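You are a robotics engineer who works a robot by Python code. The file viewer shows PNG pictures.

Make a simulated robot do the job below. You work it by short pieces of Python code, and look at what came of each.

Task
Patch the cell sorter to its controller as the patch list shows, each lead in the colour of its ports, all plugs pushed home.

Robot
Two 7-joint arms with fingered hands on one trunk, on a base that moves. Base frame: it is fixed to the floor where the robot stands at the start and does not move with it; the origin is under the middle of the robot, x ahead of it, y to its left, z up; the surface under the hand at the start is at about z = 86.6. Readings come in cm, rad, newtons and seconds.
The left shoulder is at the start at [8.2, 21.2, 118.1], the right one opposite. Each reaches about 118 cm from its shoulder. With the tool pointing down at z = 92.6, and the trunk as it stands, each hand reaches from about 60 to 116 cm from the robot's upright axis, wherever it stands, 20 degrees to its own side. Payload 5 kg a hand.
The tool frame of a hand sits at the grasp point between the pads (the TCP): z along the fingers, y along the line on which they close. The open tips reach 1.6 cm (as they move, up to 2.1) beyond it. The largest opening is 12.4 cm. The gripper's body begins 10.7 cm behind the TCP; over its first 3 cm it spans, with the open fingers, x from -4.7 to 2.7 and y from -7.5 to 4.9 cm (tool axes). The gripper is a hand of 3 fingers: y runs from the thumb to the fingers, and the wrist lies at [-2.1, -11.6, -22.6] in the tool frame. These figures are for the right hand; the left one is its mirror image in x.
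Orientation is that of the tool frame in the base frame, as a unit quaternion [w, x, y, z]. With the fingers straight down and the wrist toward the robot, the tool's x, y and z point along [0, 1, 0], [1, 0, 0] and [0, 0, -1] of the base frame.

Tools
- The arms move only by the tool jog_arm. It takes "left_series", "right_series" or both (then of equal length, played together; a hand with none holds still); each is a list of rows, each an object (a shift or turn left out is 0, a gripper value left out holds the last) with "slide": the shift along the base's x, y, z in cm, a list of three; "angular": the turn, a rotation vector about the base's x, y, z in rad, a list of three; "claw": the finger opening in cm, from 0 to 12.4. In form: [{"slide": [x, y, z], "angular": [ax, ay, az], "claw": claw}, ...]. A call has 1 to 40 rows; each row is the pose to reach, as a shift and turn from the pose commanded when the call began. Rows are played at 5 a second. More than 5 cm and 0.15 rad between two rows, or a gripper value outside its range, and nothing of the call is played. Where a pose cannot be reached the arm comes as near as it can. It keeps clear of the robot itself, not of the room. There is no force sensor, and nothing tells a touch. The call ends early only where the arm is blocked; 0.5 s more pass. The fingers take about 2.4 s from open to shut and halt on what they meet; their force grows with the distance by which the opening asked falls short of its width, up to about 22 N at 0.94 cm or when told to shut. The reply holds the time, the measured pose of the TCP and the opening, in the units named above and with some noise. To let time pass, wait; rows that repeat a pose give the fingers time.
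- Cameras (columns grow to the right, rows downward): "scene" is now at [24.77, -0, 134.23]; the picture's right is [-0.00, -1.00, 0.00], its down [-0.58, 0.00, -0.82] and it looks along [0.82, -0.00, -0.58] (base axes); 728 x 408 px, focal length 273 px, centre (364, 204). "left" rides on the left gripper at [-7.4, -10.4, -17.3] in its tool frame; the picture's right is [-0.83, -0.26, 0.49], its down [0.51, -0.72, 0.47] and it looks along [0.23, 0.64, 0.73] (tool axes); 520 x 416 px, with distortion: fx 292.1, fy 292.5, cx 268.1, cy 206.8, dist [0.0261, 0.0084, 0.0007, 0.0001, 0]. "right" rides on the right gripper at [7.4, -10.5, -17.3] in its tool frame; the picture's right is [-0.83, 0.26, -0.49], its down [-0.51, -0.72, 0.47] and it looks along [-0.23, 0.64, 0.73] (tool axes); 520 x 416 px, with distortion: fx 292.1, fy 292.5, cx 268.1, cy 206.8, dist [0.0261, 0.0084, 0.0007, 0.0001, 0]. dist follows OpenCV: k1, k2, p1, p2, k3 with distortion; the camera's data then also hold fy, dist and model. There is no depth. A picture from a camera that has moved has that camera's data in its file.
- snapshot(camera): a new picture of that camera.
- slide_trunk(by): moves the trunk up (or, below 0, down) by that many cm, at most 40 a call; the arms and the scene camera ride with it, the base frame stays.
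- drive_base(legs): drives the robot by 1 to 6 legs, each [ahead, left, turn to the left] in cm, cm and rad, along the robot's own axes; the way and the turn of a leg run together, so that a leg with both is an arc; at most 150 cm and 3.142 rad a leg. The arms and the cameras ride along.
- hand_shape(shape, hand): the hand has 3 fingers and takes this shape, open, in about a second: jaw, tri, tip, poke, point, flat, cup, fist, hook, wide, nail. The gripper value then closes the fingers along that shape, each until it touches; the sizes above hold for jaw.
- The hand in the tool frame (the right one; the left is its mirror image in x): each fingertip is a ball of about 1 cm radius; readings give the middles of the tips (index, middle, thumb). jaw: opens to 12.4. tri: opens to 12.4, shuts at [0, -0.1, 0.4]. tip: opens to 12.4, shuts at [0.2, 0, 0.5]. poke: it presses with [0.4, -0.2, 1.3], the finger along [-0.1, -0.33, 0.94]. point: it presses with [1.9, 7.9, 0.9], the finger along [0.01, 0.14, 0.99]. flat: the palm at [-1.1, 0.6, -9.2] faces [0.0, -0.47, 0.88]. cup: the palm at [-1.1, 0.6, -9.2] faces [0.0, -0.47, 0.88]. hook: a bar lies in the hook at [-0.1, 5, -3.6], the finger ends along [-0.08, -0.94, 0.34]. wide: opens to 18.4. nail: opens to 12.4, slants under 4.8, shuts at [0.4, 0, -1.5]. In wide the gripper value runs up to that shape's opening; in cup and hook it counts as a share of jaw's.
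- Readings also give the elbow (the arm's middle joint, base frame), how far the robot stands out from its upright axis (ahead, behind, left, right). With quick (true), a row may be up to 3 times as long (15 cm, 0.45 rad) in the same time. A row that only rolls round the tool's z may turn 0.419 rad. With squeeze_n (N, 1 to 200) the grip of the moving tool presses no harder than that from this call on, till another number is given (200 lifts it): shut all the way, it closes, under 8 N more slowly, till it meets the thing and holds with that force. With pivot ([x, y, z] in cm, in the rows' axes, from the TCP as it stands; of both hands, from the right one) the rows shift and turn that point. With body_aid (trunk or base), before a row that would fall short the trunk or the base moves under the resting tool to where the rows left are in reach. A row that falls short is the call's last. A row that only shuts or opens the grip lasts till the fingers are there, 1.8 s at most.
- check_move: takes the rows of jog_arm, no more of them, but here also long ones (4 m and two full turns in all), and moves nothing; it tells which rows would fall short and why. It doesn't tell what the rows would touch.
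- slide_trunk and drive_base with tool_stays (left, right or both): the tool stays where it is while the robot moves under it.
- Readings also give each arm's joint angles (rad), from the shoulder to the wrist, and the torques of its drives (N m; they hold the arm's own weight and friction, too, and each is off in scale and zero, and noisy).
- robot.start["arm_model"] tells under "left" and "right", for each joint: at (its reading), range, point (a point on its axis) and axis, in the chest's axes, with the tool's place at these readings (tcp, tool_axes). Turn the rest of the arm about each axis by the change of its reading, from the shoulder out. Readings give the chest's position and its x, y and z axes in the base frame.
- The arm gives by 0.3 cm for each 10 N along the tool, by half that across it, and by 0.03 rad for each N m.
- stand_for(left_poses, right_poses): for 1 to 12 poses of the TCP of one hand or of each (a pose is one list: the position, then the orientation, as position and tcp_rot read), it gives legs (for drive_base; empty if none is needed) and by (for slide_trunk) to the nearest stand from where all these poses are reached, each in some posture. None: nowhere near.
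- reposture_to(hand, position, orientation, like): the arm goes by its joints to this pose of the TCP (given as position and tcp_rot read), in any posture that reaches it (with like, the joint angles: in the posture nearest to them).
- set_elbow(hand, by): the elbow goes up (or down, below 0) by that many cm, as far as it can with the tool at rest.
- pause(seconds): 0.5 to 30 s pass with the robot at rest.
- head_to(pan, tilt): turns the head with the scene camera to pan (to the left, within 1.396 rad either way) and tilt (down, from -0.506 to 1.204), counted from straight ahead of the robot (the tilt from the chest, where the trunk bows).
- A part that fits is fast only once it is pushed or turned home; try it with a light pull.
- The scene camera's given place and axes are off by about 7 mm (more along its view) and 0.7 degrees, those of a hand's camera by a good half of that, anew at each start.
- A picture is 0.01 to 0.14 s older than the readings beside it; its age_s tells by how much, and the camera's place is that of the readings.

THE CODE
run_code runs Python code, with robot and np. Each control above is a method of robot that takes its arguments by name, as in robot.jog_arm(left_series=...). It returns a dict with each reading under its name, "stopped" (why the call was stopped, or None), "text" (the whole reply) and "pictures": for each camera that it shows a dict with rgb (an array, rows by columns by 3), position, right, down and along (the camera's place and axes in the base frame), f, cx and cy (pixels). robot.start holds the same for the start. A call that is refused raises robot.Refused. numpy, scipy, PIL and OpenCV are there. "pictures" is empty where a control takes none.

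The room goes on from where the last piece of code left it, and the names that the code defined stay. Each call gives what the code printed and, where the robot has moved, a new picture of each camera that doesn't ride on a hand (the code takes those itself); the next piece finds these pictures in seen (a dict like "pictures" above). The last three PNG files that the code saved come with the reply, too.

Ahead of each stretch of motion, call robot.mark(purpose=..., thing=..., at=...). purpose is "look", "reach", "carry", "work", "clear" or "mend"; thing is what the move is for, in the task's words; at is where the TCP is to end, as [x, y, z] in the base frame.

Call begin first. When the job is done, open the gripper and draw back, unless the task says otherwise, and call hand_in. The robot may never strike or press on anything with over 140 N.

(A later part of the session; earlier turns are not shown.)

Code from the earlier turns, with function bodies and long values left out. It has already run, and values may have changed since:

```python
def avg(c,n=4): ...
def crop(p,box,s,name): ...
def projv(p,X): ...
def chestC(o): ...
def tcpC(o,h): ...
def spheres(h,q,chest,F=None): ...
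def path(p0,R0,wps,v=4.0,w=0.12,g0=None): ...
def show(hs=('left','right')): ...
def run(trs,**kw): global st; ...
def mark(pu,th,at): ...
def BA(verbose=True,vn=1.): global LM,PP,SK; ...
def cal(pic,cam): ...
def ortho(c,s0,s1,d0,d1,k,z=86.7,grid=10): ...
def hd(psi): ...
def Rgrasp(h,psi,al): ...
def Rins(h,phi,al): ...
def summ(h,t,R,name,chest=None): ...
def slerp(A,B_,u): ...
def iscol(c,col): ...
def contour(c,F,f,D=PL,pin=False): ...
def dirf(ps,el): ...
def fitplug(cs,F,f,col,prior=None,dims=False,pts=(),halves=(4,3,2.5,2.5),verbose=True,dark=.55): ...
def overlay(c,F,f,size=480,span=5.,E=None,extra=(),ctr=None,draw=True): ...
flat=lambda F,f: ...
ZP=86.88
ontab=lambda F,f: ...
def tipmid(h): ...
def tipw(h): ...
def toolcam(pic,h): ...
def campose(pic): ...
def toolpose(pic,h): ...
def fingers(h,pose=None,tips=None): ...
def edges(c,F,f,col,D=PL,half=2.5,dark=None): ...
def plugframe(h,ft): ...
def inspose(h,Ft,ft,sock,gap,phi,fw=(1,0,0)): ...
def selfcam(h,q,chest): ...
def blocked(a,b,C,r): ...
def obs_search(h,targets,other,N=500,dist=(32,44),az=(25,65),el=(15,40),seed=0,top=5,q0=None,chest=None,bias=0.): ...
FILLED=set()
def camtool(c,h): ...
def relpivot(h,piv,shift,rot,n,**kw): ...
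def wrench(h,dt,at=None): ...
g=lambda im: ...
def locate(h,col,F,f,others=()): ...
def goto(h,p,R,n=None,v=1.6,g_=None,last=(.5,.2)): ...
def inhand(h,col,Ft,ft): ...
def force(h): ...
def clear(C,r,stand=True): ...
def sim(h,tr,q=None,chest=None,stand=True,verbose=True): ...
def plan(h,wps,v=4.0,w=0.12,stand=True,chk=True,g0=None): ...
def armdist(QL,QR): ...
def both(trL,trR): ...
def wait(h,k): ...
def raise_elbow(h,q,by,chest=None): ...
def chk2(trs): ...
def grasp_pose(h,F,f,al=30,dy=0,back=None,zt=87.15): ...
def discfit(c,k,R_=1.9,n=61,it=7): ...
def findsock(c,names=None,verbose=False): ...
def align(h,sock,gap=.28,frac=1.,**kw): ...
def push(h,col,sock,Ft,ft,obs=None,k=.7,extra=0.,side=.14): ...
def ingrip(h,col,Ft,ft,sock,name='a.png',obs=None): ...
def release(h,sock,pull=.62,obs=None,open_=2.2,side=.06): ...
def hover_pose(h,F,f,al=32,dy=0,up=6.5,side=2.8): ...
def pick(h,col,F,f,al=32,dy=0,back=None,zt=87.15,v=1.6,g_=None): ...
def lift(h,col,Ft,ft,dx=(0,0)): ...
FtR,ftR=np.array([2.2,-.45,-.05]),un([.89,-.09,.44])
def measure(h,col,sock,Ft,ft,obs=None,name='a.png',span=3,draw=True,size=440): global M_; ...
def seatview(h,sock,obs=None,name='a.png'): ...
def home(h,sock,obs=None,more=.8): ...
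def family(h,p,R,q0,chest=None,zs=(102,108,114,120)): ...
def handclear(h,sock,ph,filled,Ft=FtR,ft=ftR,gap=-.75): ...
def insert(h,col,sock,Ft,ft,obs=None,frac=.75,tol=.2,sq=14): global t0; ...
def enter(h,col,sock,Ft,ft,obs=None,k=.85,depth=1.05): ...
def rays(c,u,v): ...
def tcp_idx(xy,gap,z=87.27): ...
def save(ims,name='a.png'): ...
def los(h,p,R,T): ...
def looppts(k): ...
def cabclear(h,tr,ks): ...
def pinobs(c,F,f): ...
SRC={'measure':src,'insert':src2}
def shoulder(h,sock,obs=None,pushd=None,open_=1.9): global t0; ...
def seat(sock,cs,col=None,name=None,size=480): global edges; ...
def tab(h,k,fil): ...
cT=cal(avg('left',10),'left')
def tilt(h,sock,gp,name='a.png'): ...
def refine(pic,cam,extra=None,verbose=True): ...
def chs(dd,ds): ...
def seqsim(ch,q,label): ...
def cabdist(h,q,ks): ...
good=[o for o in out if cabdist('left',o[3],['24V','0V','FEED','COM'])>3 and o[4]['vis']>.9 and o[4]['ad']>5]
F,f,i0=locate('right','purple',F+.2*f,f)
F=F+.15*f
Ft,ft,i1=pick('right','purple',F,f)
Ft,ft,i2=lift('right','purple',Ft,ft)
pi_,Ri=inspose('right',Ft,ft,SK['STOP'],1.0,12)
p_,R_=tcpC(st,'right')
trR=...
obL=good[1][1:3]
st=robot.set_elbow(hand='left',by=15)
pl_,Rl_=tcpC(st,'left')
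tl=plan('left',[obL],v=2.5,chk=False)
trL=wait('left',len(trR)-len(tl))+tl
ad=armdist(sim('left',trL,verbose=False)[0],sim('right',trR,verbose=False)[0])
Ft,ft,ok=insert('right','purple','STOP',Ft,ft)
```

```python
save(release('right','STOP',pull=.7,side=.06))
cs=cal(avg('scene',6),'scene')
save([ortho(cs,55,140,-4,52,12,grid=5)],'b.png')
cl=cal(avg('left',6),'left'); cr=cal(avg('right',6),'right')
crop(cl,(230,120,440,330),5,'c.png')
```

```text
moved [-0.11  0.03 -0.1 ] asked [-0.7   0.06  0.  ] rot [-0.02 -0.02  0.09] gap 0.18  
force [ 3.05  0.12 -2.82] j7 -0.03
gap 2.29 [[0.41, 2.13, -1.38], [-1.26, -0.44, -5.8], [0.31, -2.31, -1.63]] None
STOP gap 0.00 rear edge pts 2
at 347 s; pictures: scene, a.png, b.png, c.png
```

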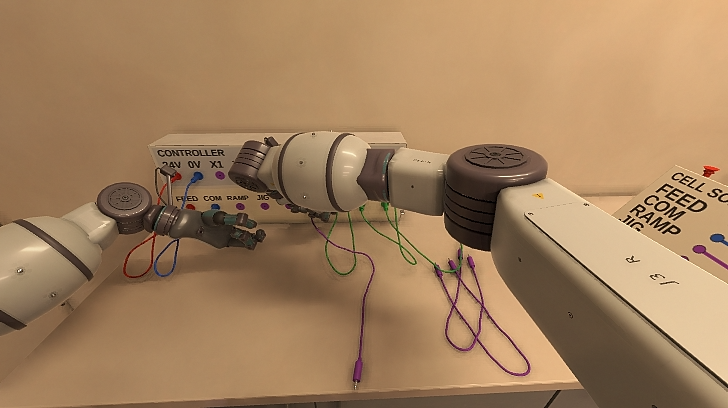

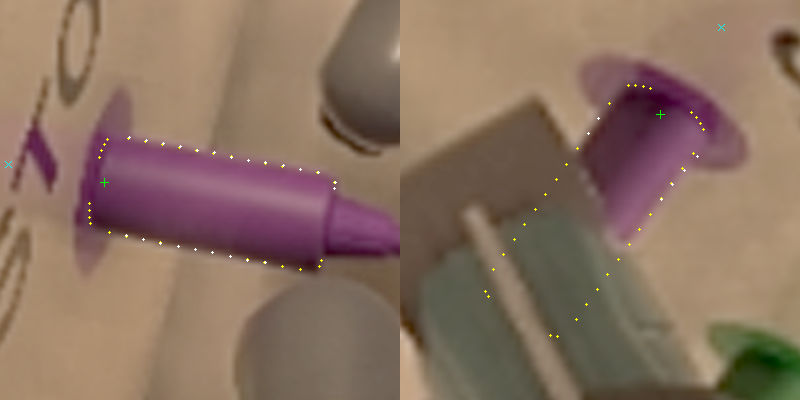

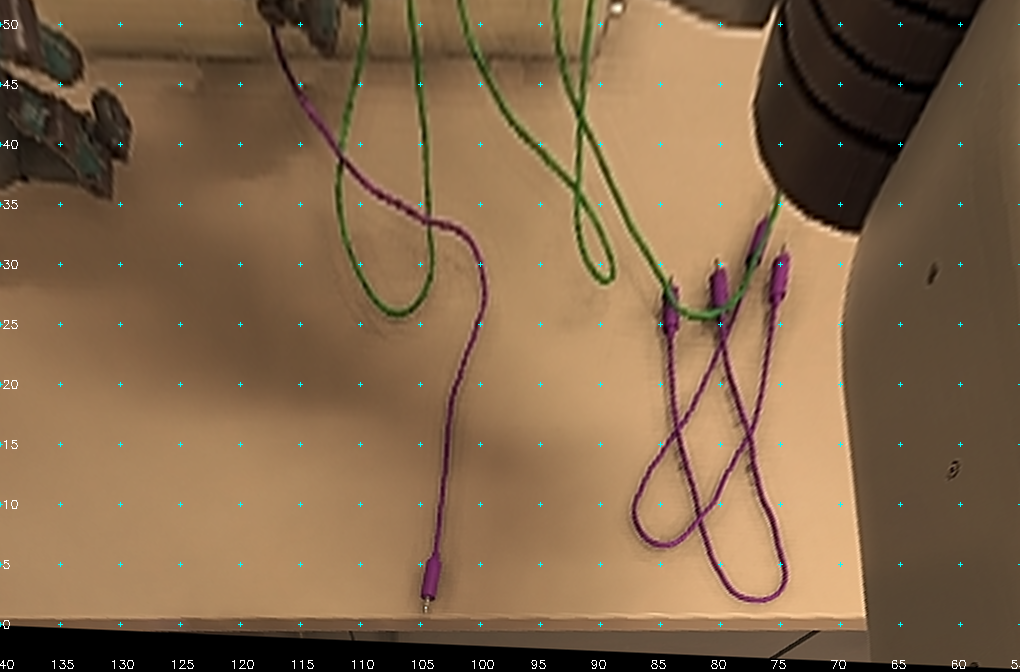

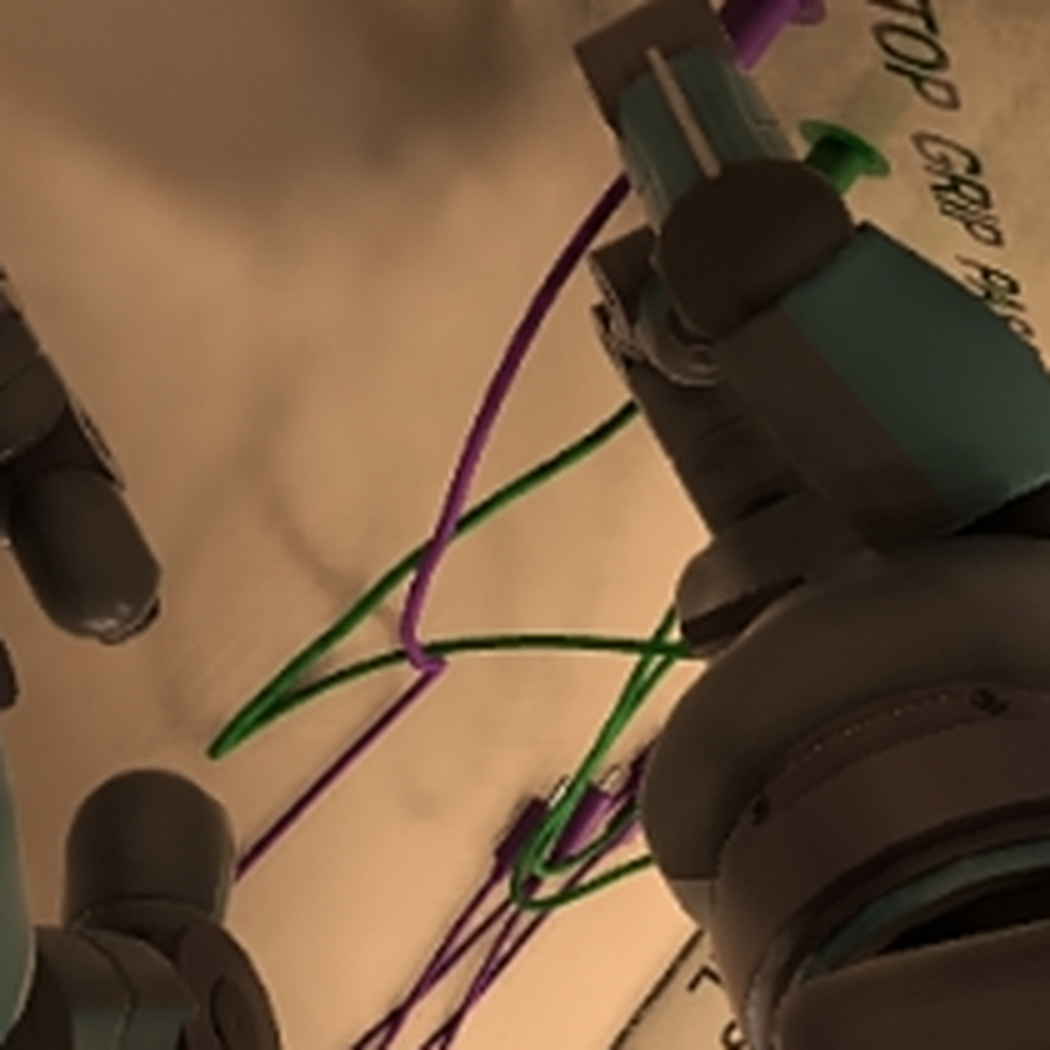

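```python
F,f=fitplug([cT],np.array([50.,74.1,ZP]),hd(0),'green',prior=ontab,halves=(5,4,3,2.5))
hov,Rr=hover_pose('right',F,f);pG,RG=grasp_pose('right',F,f,al=32)
p_,R_=tcpC(st,'right')
Rm=Rins('right',35,20)
trR=plan('right',[(p_-4.5*R_[:,2],R_,2.4),(np.array([33.,114,103]),slerp(R_,Rm,.6),2.4),(np.array([31.,98,107]),Rm,2.4),(np.array([37.,80,103]),slerp(Rm,Rr,.5),2.4),(hov,Rr,2.4)])
Q1=sim('right',trR,verbose=False)[0];print(Q1[:,5])
cabclear('right',trR,['Y4','Y2','GRIP','PASS','FAIL'])
print(armdist(np.array([st['left_joint angles']]),Q1))
tr2=path(hov,Rr,[(pG,RG),(pG+[0,0,4],RG)],2,.1,g0=2.4);Q2=sim('right',tr2,q=Q1[-1])[0]
for ph in (66,70,74):
    print(handclear('right','Y1',ph,FILLED))
pi_,Ri=inspose('right',FtR,ftR,SK['Y1'],1.0,70)
tr3=path(pG+[0,0,4],RG,[(np.array([38.,76,100]),slerp(RG,Ri,.35)),(np.array([26.,90,107]),slerp(RG,Ri,.8)),(np.array([27.,108,107]),Ri),(pi_-[7,-1.5,-1.5],Ri),(pi_-[2.5,0,-.1],Ri),(pi_,Ri)],4,.12,g0=0)
Q3=sim('right',tr3,q=Q2[-1])[0];print(Q3[:,5])
```

```text
F [49.75 74.8  86.88] psi 2.4 el -0.1 sd [0.06 0.06 0.02] [2.01 0.56] n [29] off [0.01] rms 0.15 
right rows 19 err 0.000 lim 0.17 q [ 2.06  0.62 -1.66  1.51 -2.42  1.64 -0.54] elbow [  2.  58. 116.] {'panel': (2.4, 18, 'cam'), 'plugs': (1.8, 0, 'iDIP')}
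  check: every row is in reach
[1.76 1.8  1.82 1.83 1.83 1.82 1.81 1.79 1.77 1.77 1.78 1.77 1.76 1.75 1.74 1.72 1.68 1.65 1.64]
cables right (np.float64(2.2), 0, 'iDIP', array([ 44.  , 108.87,  92.5 ]))
(4.7, 0, 'tIP', 'w1')
right rows 8 err 0.000 lim 0.39 q [ 2.03  0.65 -1.67  1.5  -2.44  1.58 -0.55] elbow [  1.  56. 115.] {'table': (0.6, 4, 'tIP'), 'panel': (2.6, 0, 'cam')}
66: 0.8 iPIP / cable 0.6 iPIP
70: 1.2 iPIP / cable 0.5 mMCP
74: 1.6 iPIP / cable 0.2 mMCP
right rows 19 err 0.000 lim 0.40 q [ 1.95  0.45 -1.28  1.51 -1.73  1.21 -0.15] elbow [  6.  65. 112.] {'panel': (3.5, 18, 'tIP'), 'stand': (1.0, 8, 'elb'), 'plugs': (1.4, 18, 'iPIP')}
[1.59 1.6  1.61 1.6  1.59 1.58 1.56 1.52 1.45 1.42 1.38 1.35 1.31 1.29 1.27 1.24 1.22 1.21 1.21]
at 347 s; pictures: scene
```

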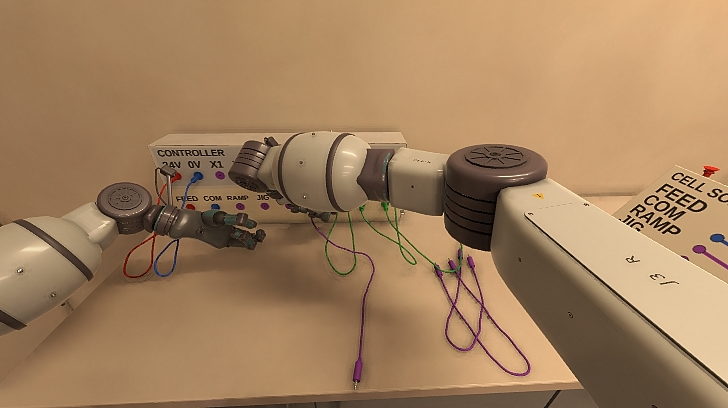

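```python
hov,Rr=hover_pose('right',F,f,side=2.0); hov=hov-[.5,0,0]
trR=plan('right',[(p_-4.5*R_[:,2],R_,2.4),(np.array([33.,114,103]),slerp(R_,Rm,.6),2.4),(np.array([31.,98,107]),Rm,2.4),(np.array([37.,80,103]),slerp(Rm,Rr,.5),2.4),(hov,Rr,2.4)],chk=False)
mark('reach','green lead plug (for Y1)',pG)
run({'right':trR})
F,f,i0=locate('right','green',F,f)
cr=cal(avg('right',6),'right')
save([g(i0)],'a.png');save([g(cr['rgb'])],'b.png')
```

```text
right rows 19 err 0.000 lim 0.17 q [ 2.06  0.64 -1.66  1.53 -2.42  1.64 -0.54] elbow [  2.  57. 116.] {'panel': (3.2, 0, 'tIP'), 'plugs': (1.8, 0, 'iDIP')}
right miss [-0.07 -0.15  0.29] rot [0.2  0.3  0.41]
right p [47.27 76.42 92.47] z [ 0.52  0.03 -0.85] x [0.85 0.04 0.53] gap 2.35 q [ 2.17  0.63 -1.81  1.54 -2.32  1.57 -0.49] elb [  1.79  57.14 119.55]
F [49.75 74.8  86.88] psi 2.4 el -0.0 sd [3.   3.   0.02] [57.3   0.57] n [0] off [0.] rms 0.00
at 351 s; pictures: scene, a.png, b.png
```

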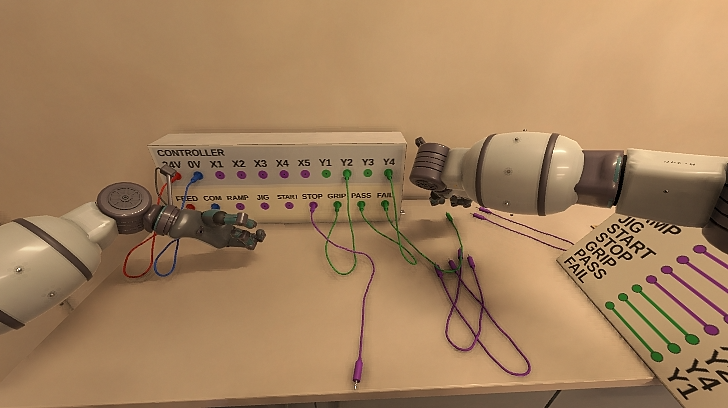

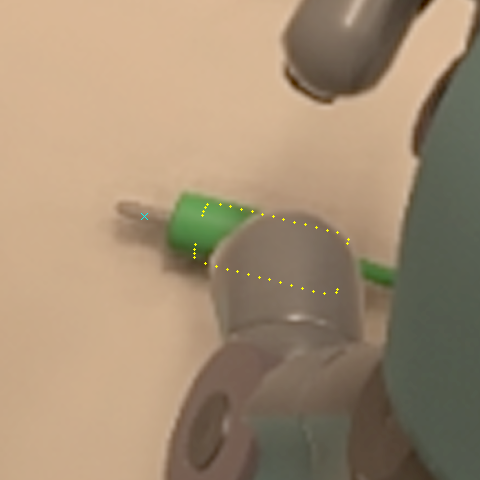

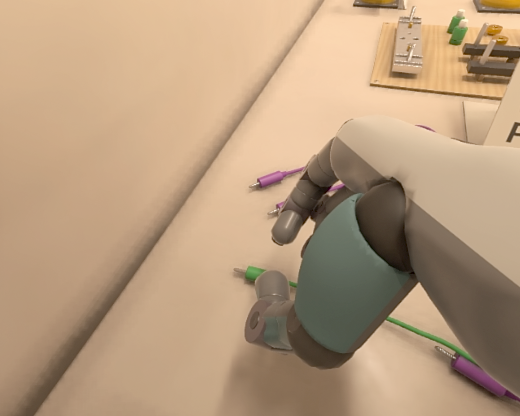

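```python
F,f,i0=locate('right','green',F+.55*f+[0,-.15,0],f,others=('scene',))
c=cal(avg('right',3),'right'); c['occ']=fingers('right',camtool(c,'right'))
F1,f1=fitplug([c],F,f,'green',prior=lambda F_,f_:np.r_[ontab(F_,f_),(f_-f)/.03],halves=(4,3,2.5))
save([g(i0),g(overlay(c,F1,f1,E=fitplug.E[0]))],'a.png')
```

```text
F [50.47 74.65 86.88] psi 3.9 el 0.2 sd [0.02 0.02 0.02] [1.22 0.6 ] n [16, 25] off [-0.64 -0.03] rms 0.96 
F [50.43 74.67 86.88] psi 2.0 el 0.1 sd [0.02 0.02 0.02] [1.3  0.55] n [17] off [-0.45] rms 0.70
at 351 s; pictures: a.png
```

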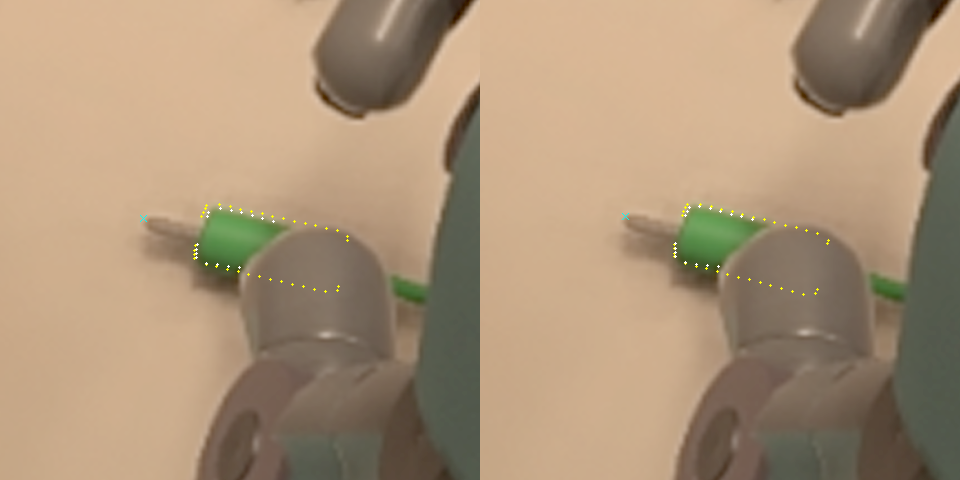

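```python
F=np.array([50.38,74.73,ZP]);f=hd(1)
Ft,ft,i1=pick('right','green',F,f)
pi_,Ri=inspose('right',Ft,ft,SK['Y1'],1.0,70)
mark('carry','green plug to Y1',pi_)
Ft,ft,i2=lift('right','green',Ft,ft,dx=(-1,0))
save([g(i1),g(i2)],'a.png')
pi_,Ri=inspose('right',Ft,ft,SK['Y1'],1.0,70)
p_,R_=tcpC(st,'right')
trR=plan('right',[(np.array([39.,78,100]),slerp(R_,Ri,.25)),(np.array([29.,92,107]),slerp(R_,Ri,.45)),(np.array([29.,109,107]),slerp(R_,Ri,.85)),(pi_-[7,-1.5,-1.5],Ri),(pi_-[2.5,0,-.1],Ri),(pi_,Ri)])
cabclear('right',trR,['Y4','Y2'])
Q=sim('right',trR,verbose=False)[0]
oth=[spheres('right',Q[-1],chestC(st))]
out=obs_search('left',[SK['Y1']-[.6,0,0]],oth,N=2000,az=(40,72),el=(5,35),dist=(30,44),top=0)
good=[o for o in out if cabdist('left',o[3],['24V','0V','FEED','COM'])>3 and o[4]['vis']>1 and o[4]['ad']>6]
for o in good[:6]: print(o[1],{k:(float(v) if k!='uv' else v) for k,v in o[4].items()},cabdist('left',o[3],['24V','0V','FEED','COM']))
```

```text
right rows 3 err 0.000 lim 0.49 q [ 2.09  0.61 -1.84  1.44 -2.37  1.5  -0.44] elbow [  3.  58. 116.] {'table': (0.6, 2, 'tIP'), 'panel': (3.7, 2, 'cam')}
moved [ 1.34 -1.92 -6.77] asked [ 1.26 -2.02 -6.8 ] rot [-0.25 -0.3  -1.89] gap 2.41  
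tips off [ 0.14 -0.03 -0.04] [[0.6, 2.23, -1.35], [-1.34, -0.41, -5.74], [0.29, -2.25, -1.62]]
gap 0.75 [[0.55, 1.08, -1.48], [-1.27, -0.47, -5.96], [0.25, -1.66, -1.68]] None
F [50.55 75.1  86.88] psi 9.0 el 0.0 sd [0.02 0.02 0.02] [0.76 0.57] n [20] off [-0.85] rms 0.78 
in tool [ 2.34 -0.53 -0.06] [ 0.84 -0.14  0.52] back 2.45
moved [-0.84  0.03  3.93] asked [-1  0  4] rot [-0.02  0.03  0.05] gap 0.58  
in hand [ 2.22 -0.52 -0.02] [ 0.89 -0.12  0.43] back 2.33 n 21 gap 0.58
right rows 19 err 0.000 lim 0.30 q [ 1.99  0.45 -1.32  1.49 -1.67  1.2  -0.15] elbow [  6.  65. 113.] {'table': (5.9, 0, 'mDIP'), 'panel': (3.4, 18, 'tIP'), 'plugs': (1.4, 18, 'iPIP')}
  check: every row is in reach
cables right (np.float64(0.0), 16, 'iPIP', array([ 38.  , 105.77, 100.  ]))
[ 30.87 120.67 102.65] {'az': 64.0, 'el': 29.0, 'D': 31.0, 'cl': 11.2, 'm': 0.78, 'sc': 12.3, 'ad': 9.9, 'vis': 3.7, 'ang': 0.19, 'uv': [[427.0, 150.0]]} 11.790580000722265
[ 34.57 119.61 104.63] {'az': 69.0, 'el': 28.0, 'D': 31.0, 'cl': 8.6, 'm': 0.84, 'sc': 12.3, 'ad': 7.1, 'vis': 4.0, 'ang': 0.13, 'uv': [[371.0, 180.0]]} 9.648126555772919
[ 27.95 118.02  97.95] {'az': 55.0, 'el': 13.0, 'D': 31.0, 'cl': 6.0, 'm': 0.71, 'sc': 11.8, 'ad': 10.4, 'vis': 4.0, 'ang': 0.26, 'uv': [[426.0, 92.0]]} 7.389477808321318
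[ 30.62 119.09  98.83] {'az': 57.0, 'el': 16.0, 'D': 32.0, 'cl': 7.0, 'm': 0.71, 'sc': 11.8, 'ad': 9.3, 'vis': 4.0, 'ang': 0.3, 'uv': [[404.0, 141.0]]} 7.886143647016513
[ 32.54 120.57 103.38] {'az': 68.0, 'el': 26.0, 'D': 31.0, 'cl': 7.3, 'm': 0.81, 'sc': 11.8, 'ad': 8.8, 'vis': 4.0, 'ang': 0.28, 'uv': [[361.0, 127.0]]} 5.854996326482099
[ 31.24 119.5  105.98] {'az': 71.0, 'el': 21.0, 'D': 31.0, 'cl': 8.1, 'm': 0.64, 'sc': 12.3, 'ad': 8.9, 'vis': 4.3, 'ang': 0.24, 'uv': [[387.0, 124.0]]} 6.054949138511383
at 356 s; pictures: scene, a.png
```

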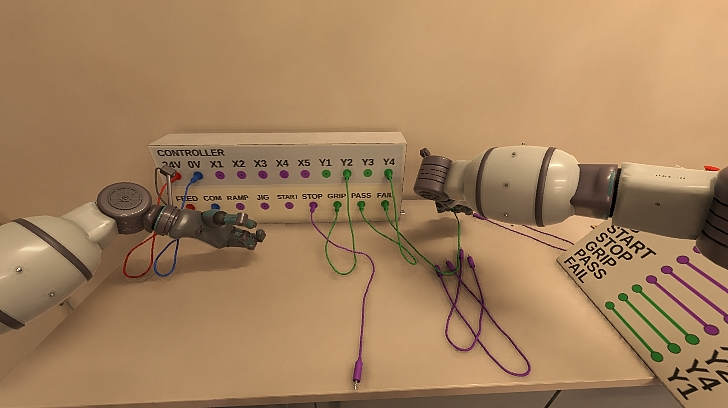

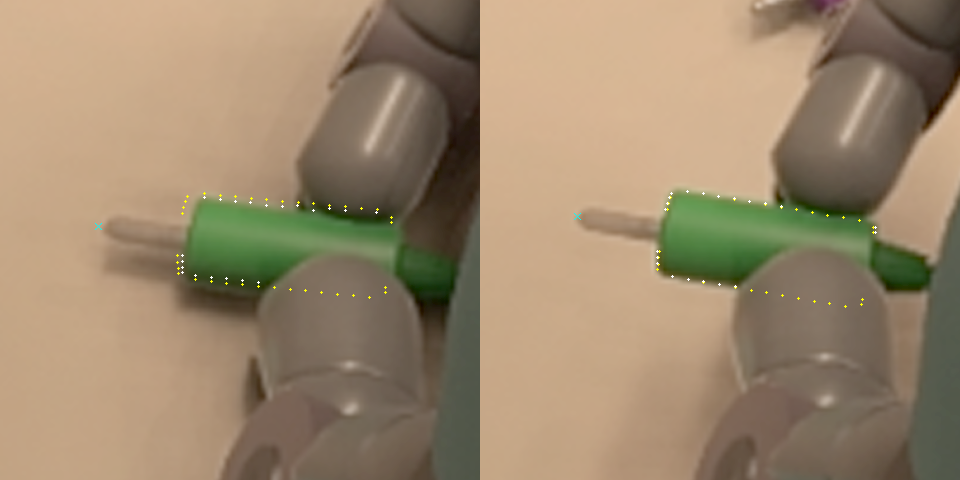

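```python
trR=plan('right',[(np.array([42.,77,102]),slerp(R_,Ri,.25)),(np.array([32.,92,109]),slerp(R_,Ri,.45)),(np.array([31.,109,108.5]),slerp(R_,Ri,.85)),(pi_-[7,-2,-2],Ri),(pi_-[2.5,-.3,-.2],Ri),(pi_,Ri)],chk=False)
ob=good[0][1:3]
tl=plan('left',[ob],v=2.,chk=False)
trL=wait('left',len(trR)-len(tl))+tl
ad=armdist(sim('left',trL,verbose=False)[0],sim('right',trR,verbose=False)[0]);print(ad)
if ad[0]>3.5:
    run({'left':trL,'right':trR},squeeze_n=8)
    Ft,ft,i3=inhand('right','green',Ft,ft)
    Ft,ft=measure('right','green','Y1',Ft,ft)
    save([g(M_['cs'][0]['rgb']),g(M_['cs'][1]['rgb'])],'b.png')
```

```text
right rows 18 err 0.000 lim 0.30 q [ 1.99  0.45 -1.32  1.49 -1.67  1.2  -0.15] elbow [  6.  65. 113.] {'panel': (3.4, 17, 'tIP'), 'plugs': (1.4, 17, 'iPIP')}
left rows 4 err 0.000 lim 0.78 q [ 1.52  1.   -0.82  1.73  1.89 -1.2   1.76] elbow [-10. 164. 105.] {}
(13.7, 17, 'iDIP', 'mDIP')
left miss [ 0.05  0.22 -0.12] rot [-0.17 -0.13 -0.46]
right miss [ 0.04  0.06 -0.16] rot [-0.31  0.07 -0.32]
left p [ 30.92 120.9  102.53] z [-0.14 -0.98 -0.13] x [-0.88  0.19 -0.43] gap 2.44 q [ 1.51  1.   -0.81  1.72  1.89 -1.21  1.75] elb [ -9.9  164.12 104.24]
right p [ 43.48 112.36 101.81] z [ 0.43  0.82 -0.37] x [ 0.89 -0.45  0.05] gap 0.27 q [ 1.99  0.45 -1.33  1.49 -1.68  1.2  -0.14] elb [  5.79  64.77 113.6 ]
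in hand [ 2.14 -0.51  0.33] [ 0.88 -0.12  0.46] back 2.43 n 19 gap 0.27
socks [3, 4] n [21, 25] pin [5, 2] TIP [-1.01  0.31 -0.19] (body only [-1.01  0.3  -0.2 ] ) dir [ 2.53 -1.51] in tool [ 2.17 -0.64  0.09] [ 0.87 -0.12  0.48] gap 0.27
at 361 s; pictures: scene, a.png, b.png
```

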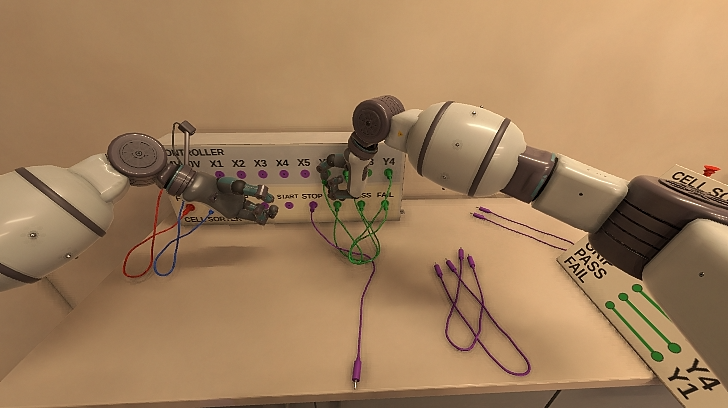

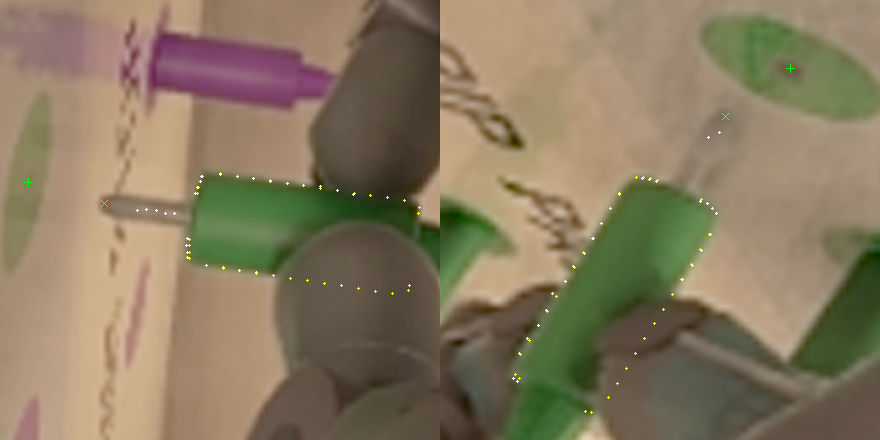

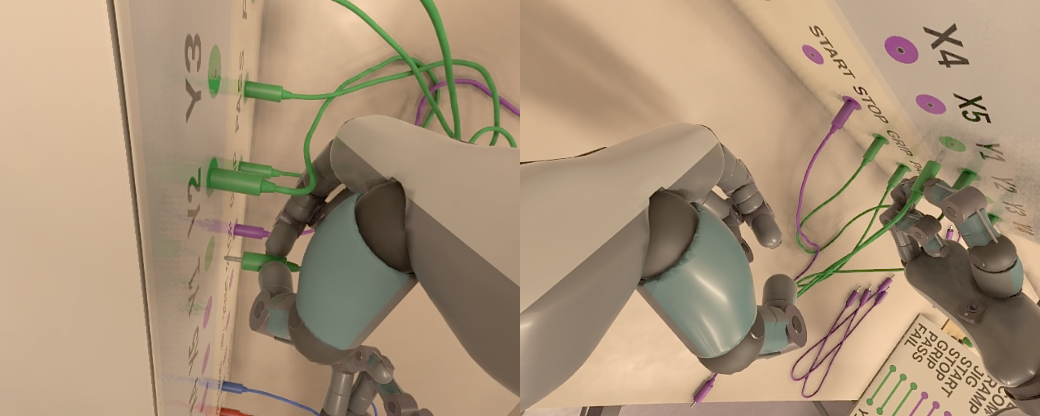

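```python
SRC['shoulder']=SRC['shoulder'].replace("c=refine(avg(h,2),h,verbose=False);p0,R0=camtool(c,h);tm=p0+R0@(TIPM[h]+[0,0,.2])","pc=avg(h,2);p0,R0=camtool(refine(pc,h,verbose=False),h);tm=p0+R0@(TIPM[h]+[0,0,.2]);p1,R1=camtool(cal(pc,h),h);tm1=p1+R1@(TIPM[h]+[0,0,.2]);tm=tm1+np.clip(tm-tm1,-.2,.2)")
exec(SRC['shoulder'])
Ft,ft,ok=insert('right','green','Y1',Ft,ft)
print(ok)
```

```text
moved [ 0.7  -0.3   0.12] asked [ 0.67 -0.2   0.13] rot [ 0.14 -1.3  -1.88] gap 0.21  
socks [3, 3] n [20, 26] pin [5, 5] TIP [-0.42 -0.05 -0.07] (body only [-0.42 -0.06 -0.07] ) dir [ 0.7  -1.66] in tool [ 2.13 -0.55  0.18] [ 0.87 -0.1   0.49] gap 0.21
moved [1.24 0.22 0.16] asked [1.47 0.04 0.06] rot [-0.01  0.06 -0.07] gap 0.17  
force [7.08 1.6  1.55] j7 -0.03
face [-0.47  0.12  0.14] dir [ 0.18 -0.71] back 2.31 n [21, 17] gap 0.17
gap 2.28 [[0.48, 2.23, -1.39], [-1.34, -0.44, -5.69], [0.34, -2.18, -1.7]] None
regrip shift [-1.38  0.52 -0.27]
moved [-1.5   0.58 -0.26] asked [-1.38  0.52 -0.27] rot [-0.09  0.08  0.11] gap 1.72  
gap 0.3 [[0.73, 0.89, -1.59], [-1.25, -0.42, -6.44], [0.2, -1.27, -1.68]] None
moved [ 0.72 -0.1   0.25] asked [ 1.27 -0.1   0.  ] rot [ 0.01  0.13 -0.31] gap 0.11  
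force [16.06  2.82  3.62] j7 0.04
True
at 368 s; pictures: scene, a.png, b.png, c.png
```

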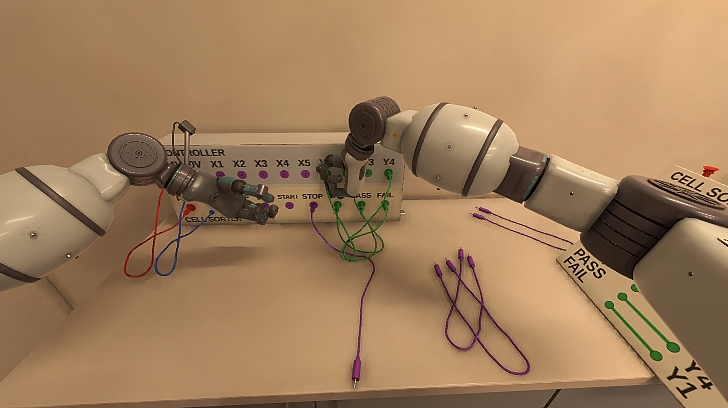

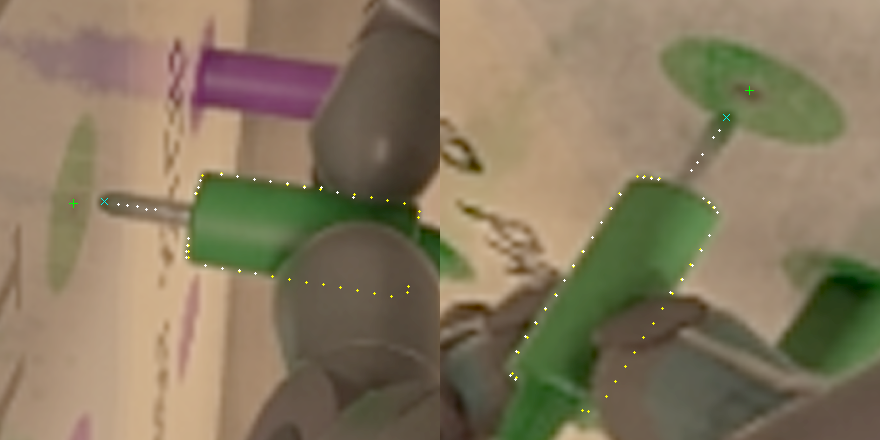

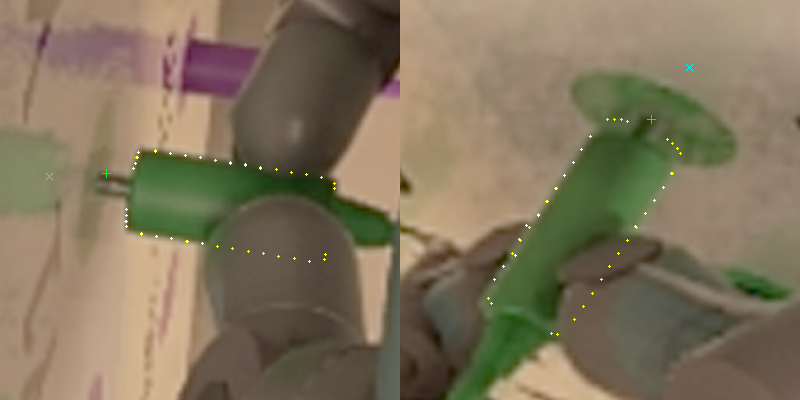

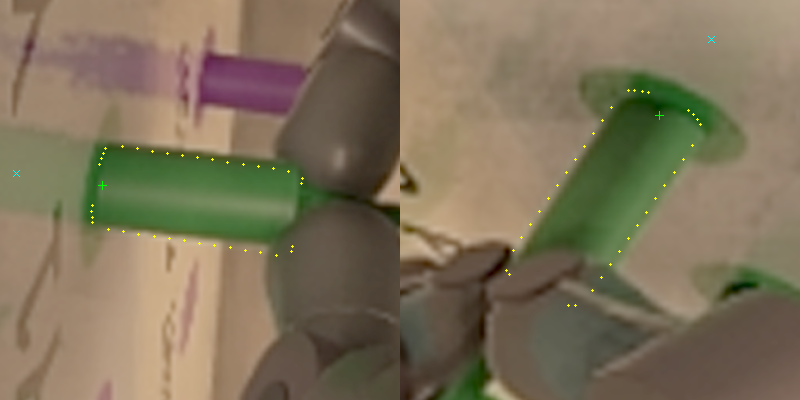

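```python
save(release('right','Y1',pull=.7,side=.06))
cs_=[refine(avg(k,5),k) for k in('right','left')]
save([g(overlay(c,SK['Y1'],np.array([1.,0,0]),span=2.6,ctr=SK['Y1']-[1.3,0,0],size=480,draw=False)) for c in cs_],'b.png')
save(seat('Y2',cs_[:1],size=400)+seat('STOP',cs_,size=400),'c.png')
```

```text
moved [-0.3   0.07 -0.46] asked [-0.7   0.06  0.  ] rot [ 0.13  0.53 -0.05] gap 0.06  
force [8.76 0.13 9.15] j7 -0.19
gap 2.12 [[0.54, 2.14, -1.41], [-1.13, -0.51, -5.73], [0.23, -2.2, -1.62]] None
Y1 gap 0.03 rear edge pts 6
right ['X5'] shift [-0.1  -0.06 -0.09] [ 0.07  0.09 -0.02] res 0.47
left ['X4', 'X5', 'START'] shift [-0.02  0.09 -0.04] [-0.   -0.06  0.07] res 0.05
Y2 gap -0.01 rear edge pts 2
STOP gap 0.03 rear edge pts 4
at 370 s; pictures: scene, a.png, b.png, c.png
```

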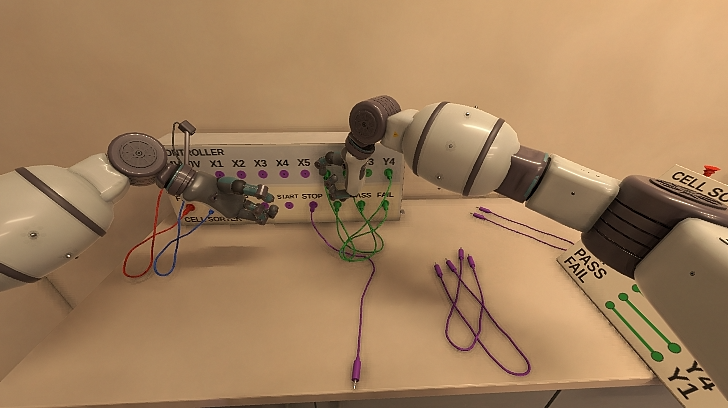

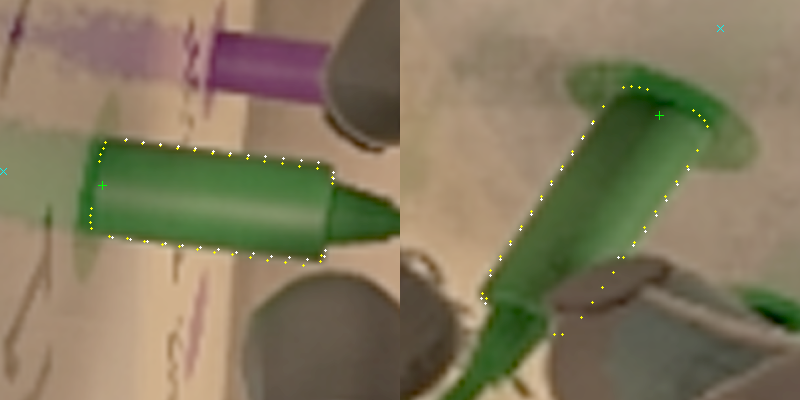

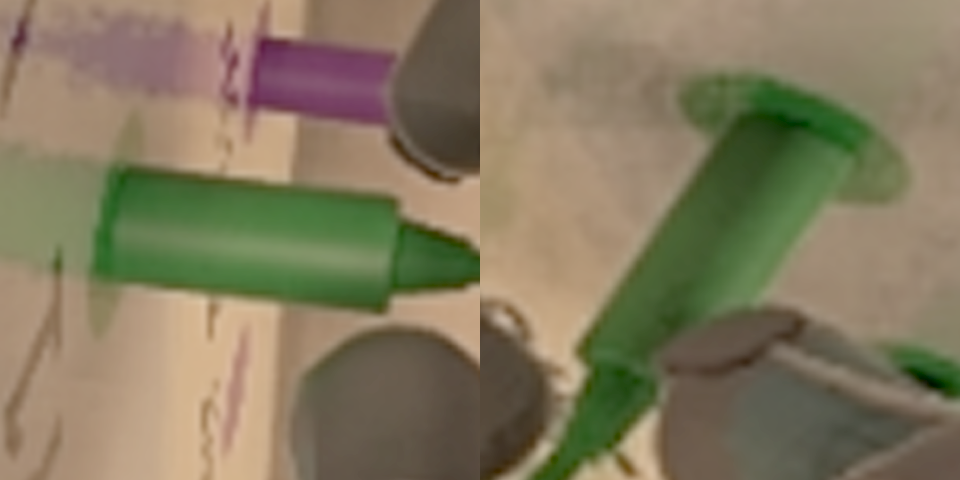

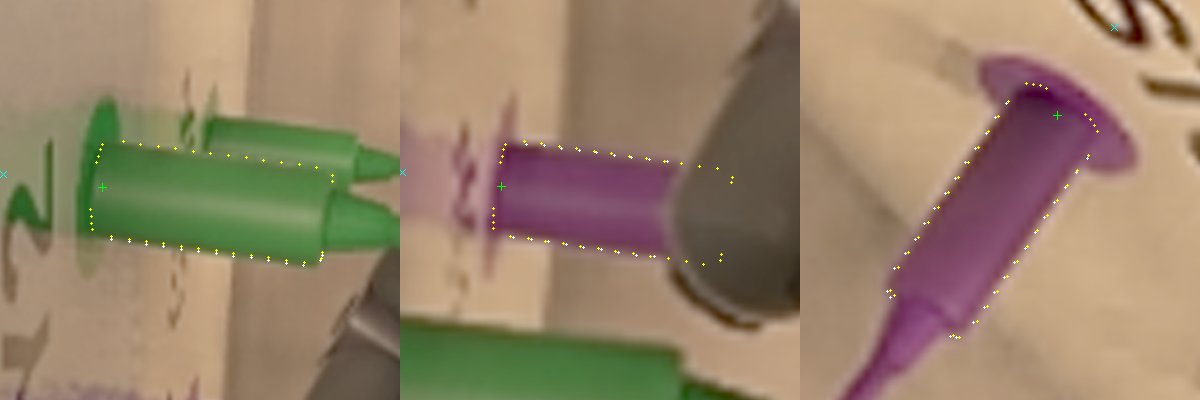

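```python
cs=cal(avg('scene',6),'scene')
F,f=fitplug([cs],np.array([27.3,84.1,ZP]),hd(0),'purple',prior=ontab,halves=(4,3,2.5))
save([ortho(cs,55,125,-4,56,13,grid=5)],'a.png')
hov,Rr=hover_pose('right',F,f);pG,RG=grasp_pose('right',F,f,al=32)
p_,R_=tcpC(st,'right')
mid=(np.array([25.,95,104]),slerp(R_,Rr,.55))
tr1=plan('right',[(p_-3*R_[:,2]+[-3,0,.5],R_,3.2),(p_-6*R_[:,2]+[-8,0,3],slerp(R_,Rr,.1),3.2),(mid[0],mid[1],2.4)],chk=False)
Q1=sim('right',tr1,verbose=False)[0]
tr2=path(*mid,[(hov,Rr),(pG,RG),(pG+[0,0,4],RG)],3,.12,g0=2.4);Q2=sim('right',tr2,q=Q1[-1])[0];print(Q2[:,5])
tc=toolcam(dict(f=292.1,fy=292.5,cx=268.1,cy=206.8,dist=[.0261,.0084,.0007,.0001,0]),'right')
for t in (tr1+tr2)[5::2]:
    print(t[0],projv(tc,(np.array([[16,83.5,86.6],[9,81.5,86.6],[27,84,86.9]])-t[0])@t[1]).round().tolist())
for ph in (35,45,55):
    pi_,Ri=inspose('right',FtR,ftR,SK['RAMP'],1.0,ph)
    tr3=path(pG+[0,0,4],RG,[(np.array([19.,98,98]),slerp(RG,Ri,.7)),(np.array([22.,123,98]),Ri),(pi_-[9,1,-2],Ri),(pi_-[2.5,0,-.1],Ri),(pi_+[2,0,0],Ri)],4,.12,g0=0)
    Q3=sim('right',tr3,q=Q2[-1])[0];print(Q3[:,5]);print(handclear('right','RAMP',ph,FILLED))
```

```text
F [27.38 84.22 86.88] psi 0.4 el -0.1 sd [0.06 0.04 0.02] [1.32 0.57] n [30] off [0.01] rms 0.24 
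right rows 9 err 0.000 lim 0.30 q [ 2.23  0.72 -1.51  2.09 -1.84  1.71  0.05] elbow [ -1.  54. 123.] {'panel': (3.5, 0, 'tIP'), 'plugs': (1.5, 0, 'iPIP')}
right rows 11 err 0.000 lim 0.10 q [ 2.2   0.69 -1.91  2.11 -2.26  1.88 -0.02] elbow [  0.  55. 120.] {'table': (0.9, 8, 'tIP')}
[1.73 1.76 1.8  1.84 1.87 1.91 1.89 1.86 1.85 1.87 1.88]
[ 28.64 102.64 106.65] [[410.0, 96.0], [473.0, 86.0], [323.0, 88.0]]
[ 25.48  96.6  104.77] [[372.0, 175.0], [429.0, 169.0], [290.0, 164.0]]
[ 25.06  94.26 103.16] [[367.0, 202.0], [426.0, 198.0], [283.0, 190.0]]
[25.31 91.28 99.36] [[371.0, 243.0], [436.0, 239.0], [278.0, 227.0]]
[25.49 88.3  94.78] [[381.0, 279.0], [459.0, 277.0], [271.0, 257.0]]
[25.54 85.6  89.45] [[399.0, 291.0], [498.0, 290.0], [260.0, 262.0]]
[25.55 84.06 85.9 ] [[417.0, 287.0], [536.0, 287.0], [252.0, 253.0]]
[25.55 84.06 89.68] [[399.0, 311.0], [502.0, 311.0], [255.0, 280.0]]
right rows 19 err 0.000 lim 0.05 q [ 2.06 -0.36 -1.55  0.65 -1.95  1.47 -0.24] elbow [  6. 102. 116.] {'table': (4.3, 18, 'iDIP'), 'panel': (1.6, 18, 'tIP'), 'plugs': (3.9, 18, 'tIP'), 'selfcam': (5.3, 8, 'ua1')}
[1.88 1.88 1.88 1.86 1.83 1.83 1.82 1.81 1.8  1.78 1.76 1.75 1.72 1.68 1.64 1.59 1.54 1.5  1.47]
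35: 3.9 tIP / cable 4.7 tIP
right rows 19 err 0.000 lim 0.13 q [ 2.03 -0.24 -1.51  0.81 -1.92  1.37 -0.16] elbow [  8.  97. 114.] {'table': (3.5, 17, 'iDIP'), 'panel': (1.6, 18, 'tIP'), 'plugs': (4.7, 18, 'tIP'), 'selfcam': (5.5, 9, 'ua1')}
[1.87 1.86 1.84 1.8  1.75 1.73 1.71 1.7  1.68 1.65 1.62 1.61 1.58 1.55 1.5  1.46 1.41 1.39 1.37]
45: 4.7 tIP / cable 5.4 tIP
right rows 20 err 0.000 lim 0.14 q [ 1.99 -0.15 -1.47  0.93 -1.89  1.25 -0.11] elbow [  9.  93. 113.] {'table': (2.8, 19, 'iDIP'), 'panel': (1.0, 19, 'cam'), 'plugs': (5.5, 19, 'tIP'), 'selfcam': (5.8, 10, 'ua1')}
[1.87 1.85 1.81 1.77 1.71 1.63 1.6  1.58 1.56 1.53 1.5  1.46 1.45 1.43 1.4  1.36 1.32 1.28 1.26 1.25]
55: 5.5 tIP / cable 6.2 tIP
at 370 s; pictures: a.png
```

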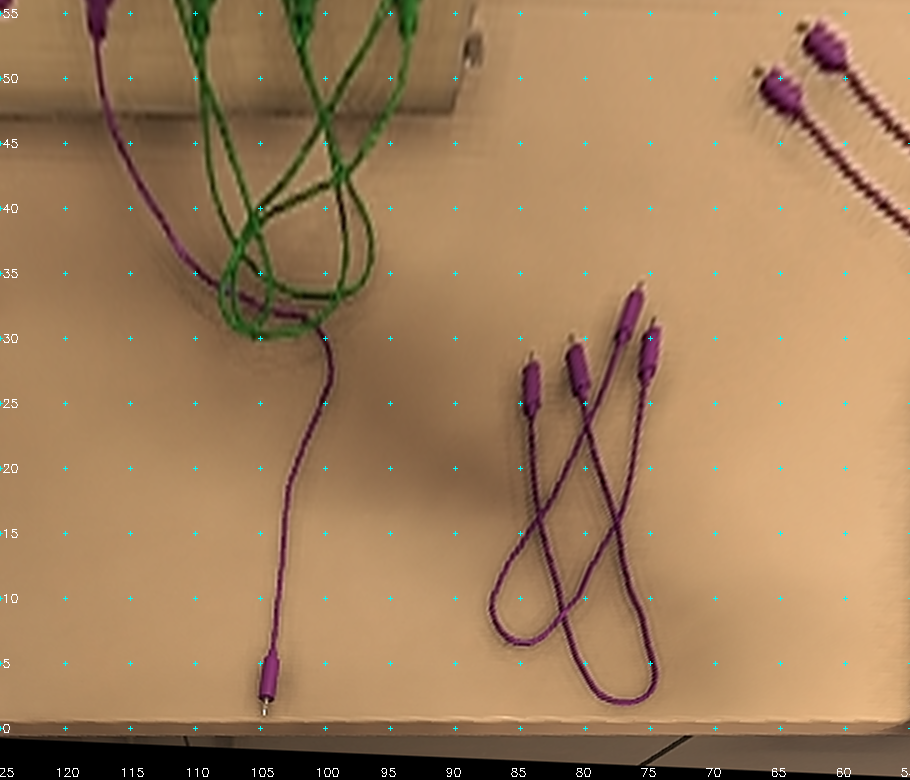

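```python
trR=plan('right',[(p_-3*R_[:,2]+[-3,0,.5],R_,3.2),(p_-6*R_[:,2]+[-8,0,3],slerp(R_,Rr,.1),3.2),(mid[0],mid[1],2.4),(hov,Rr,2.1)])
mark('reach','purple lead plug (for RAMP)',pG)
run({'right':trR})
F,f,i0=locate('right','purple',F,f)
cr=cal(avg('right',6),'right');cl=cal(avg('left',6),'left')
save([g(i0)],'a.png');save([g(cr['rgb']),g(cl['rgb'])],'b.png')
```

```text
right rows 13 err 0.000 lim 0.10 q [ 2.23  0.64 -1.89  2.1  -2.19  1.91  0.  ] elbow [  1.  57. 122.] {'panel': (3.6, 0, 'tIP'), 'plugs': (1.5, 0, 'iPIP')}
  check: every row is in reach
right miss [ 0.18 -0.01  0.07] rot [-0.   -0.05  0.06]
right p [25.71 86.85 92.25] z [ 0.53  0.   -0.85] x [0.85 0.01 0.53] gap 2.12 q [ 2.36  0.59 -2.03  2.1  -2.12  1.81  0.07] elb [  1.69  58.65 126.35]
F [27.53 84.22 86.88] psi 0.2 el -0.0 sd [0.01 0.03 0.02] [0.79 0.57] n [20] off [0.05] rms 0.21
at 373 s; pictures: scene, a.png, b.png
```

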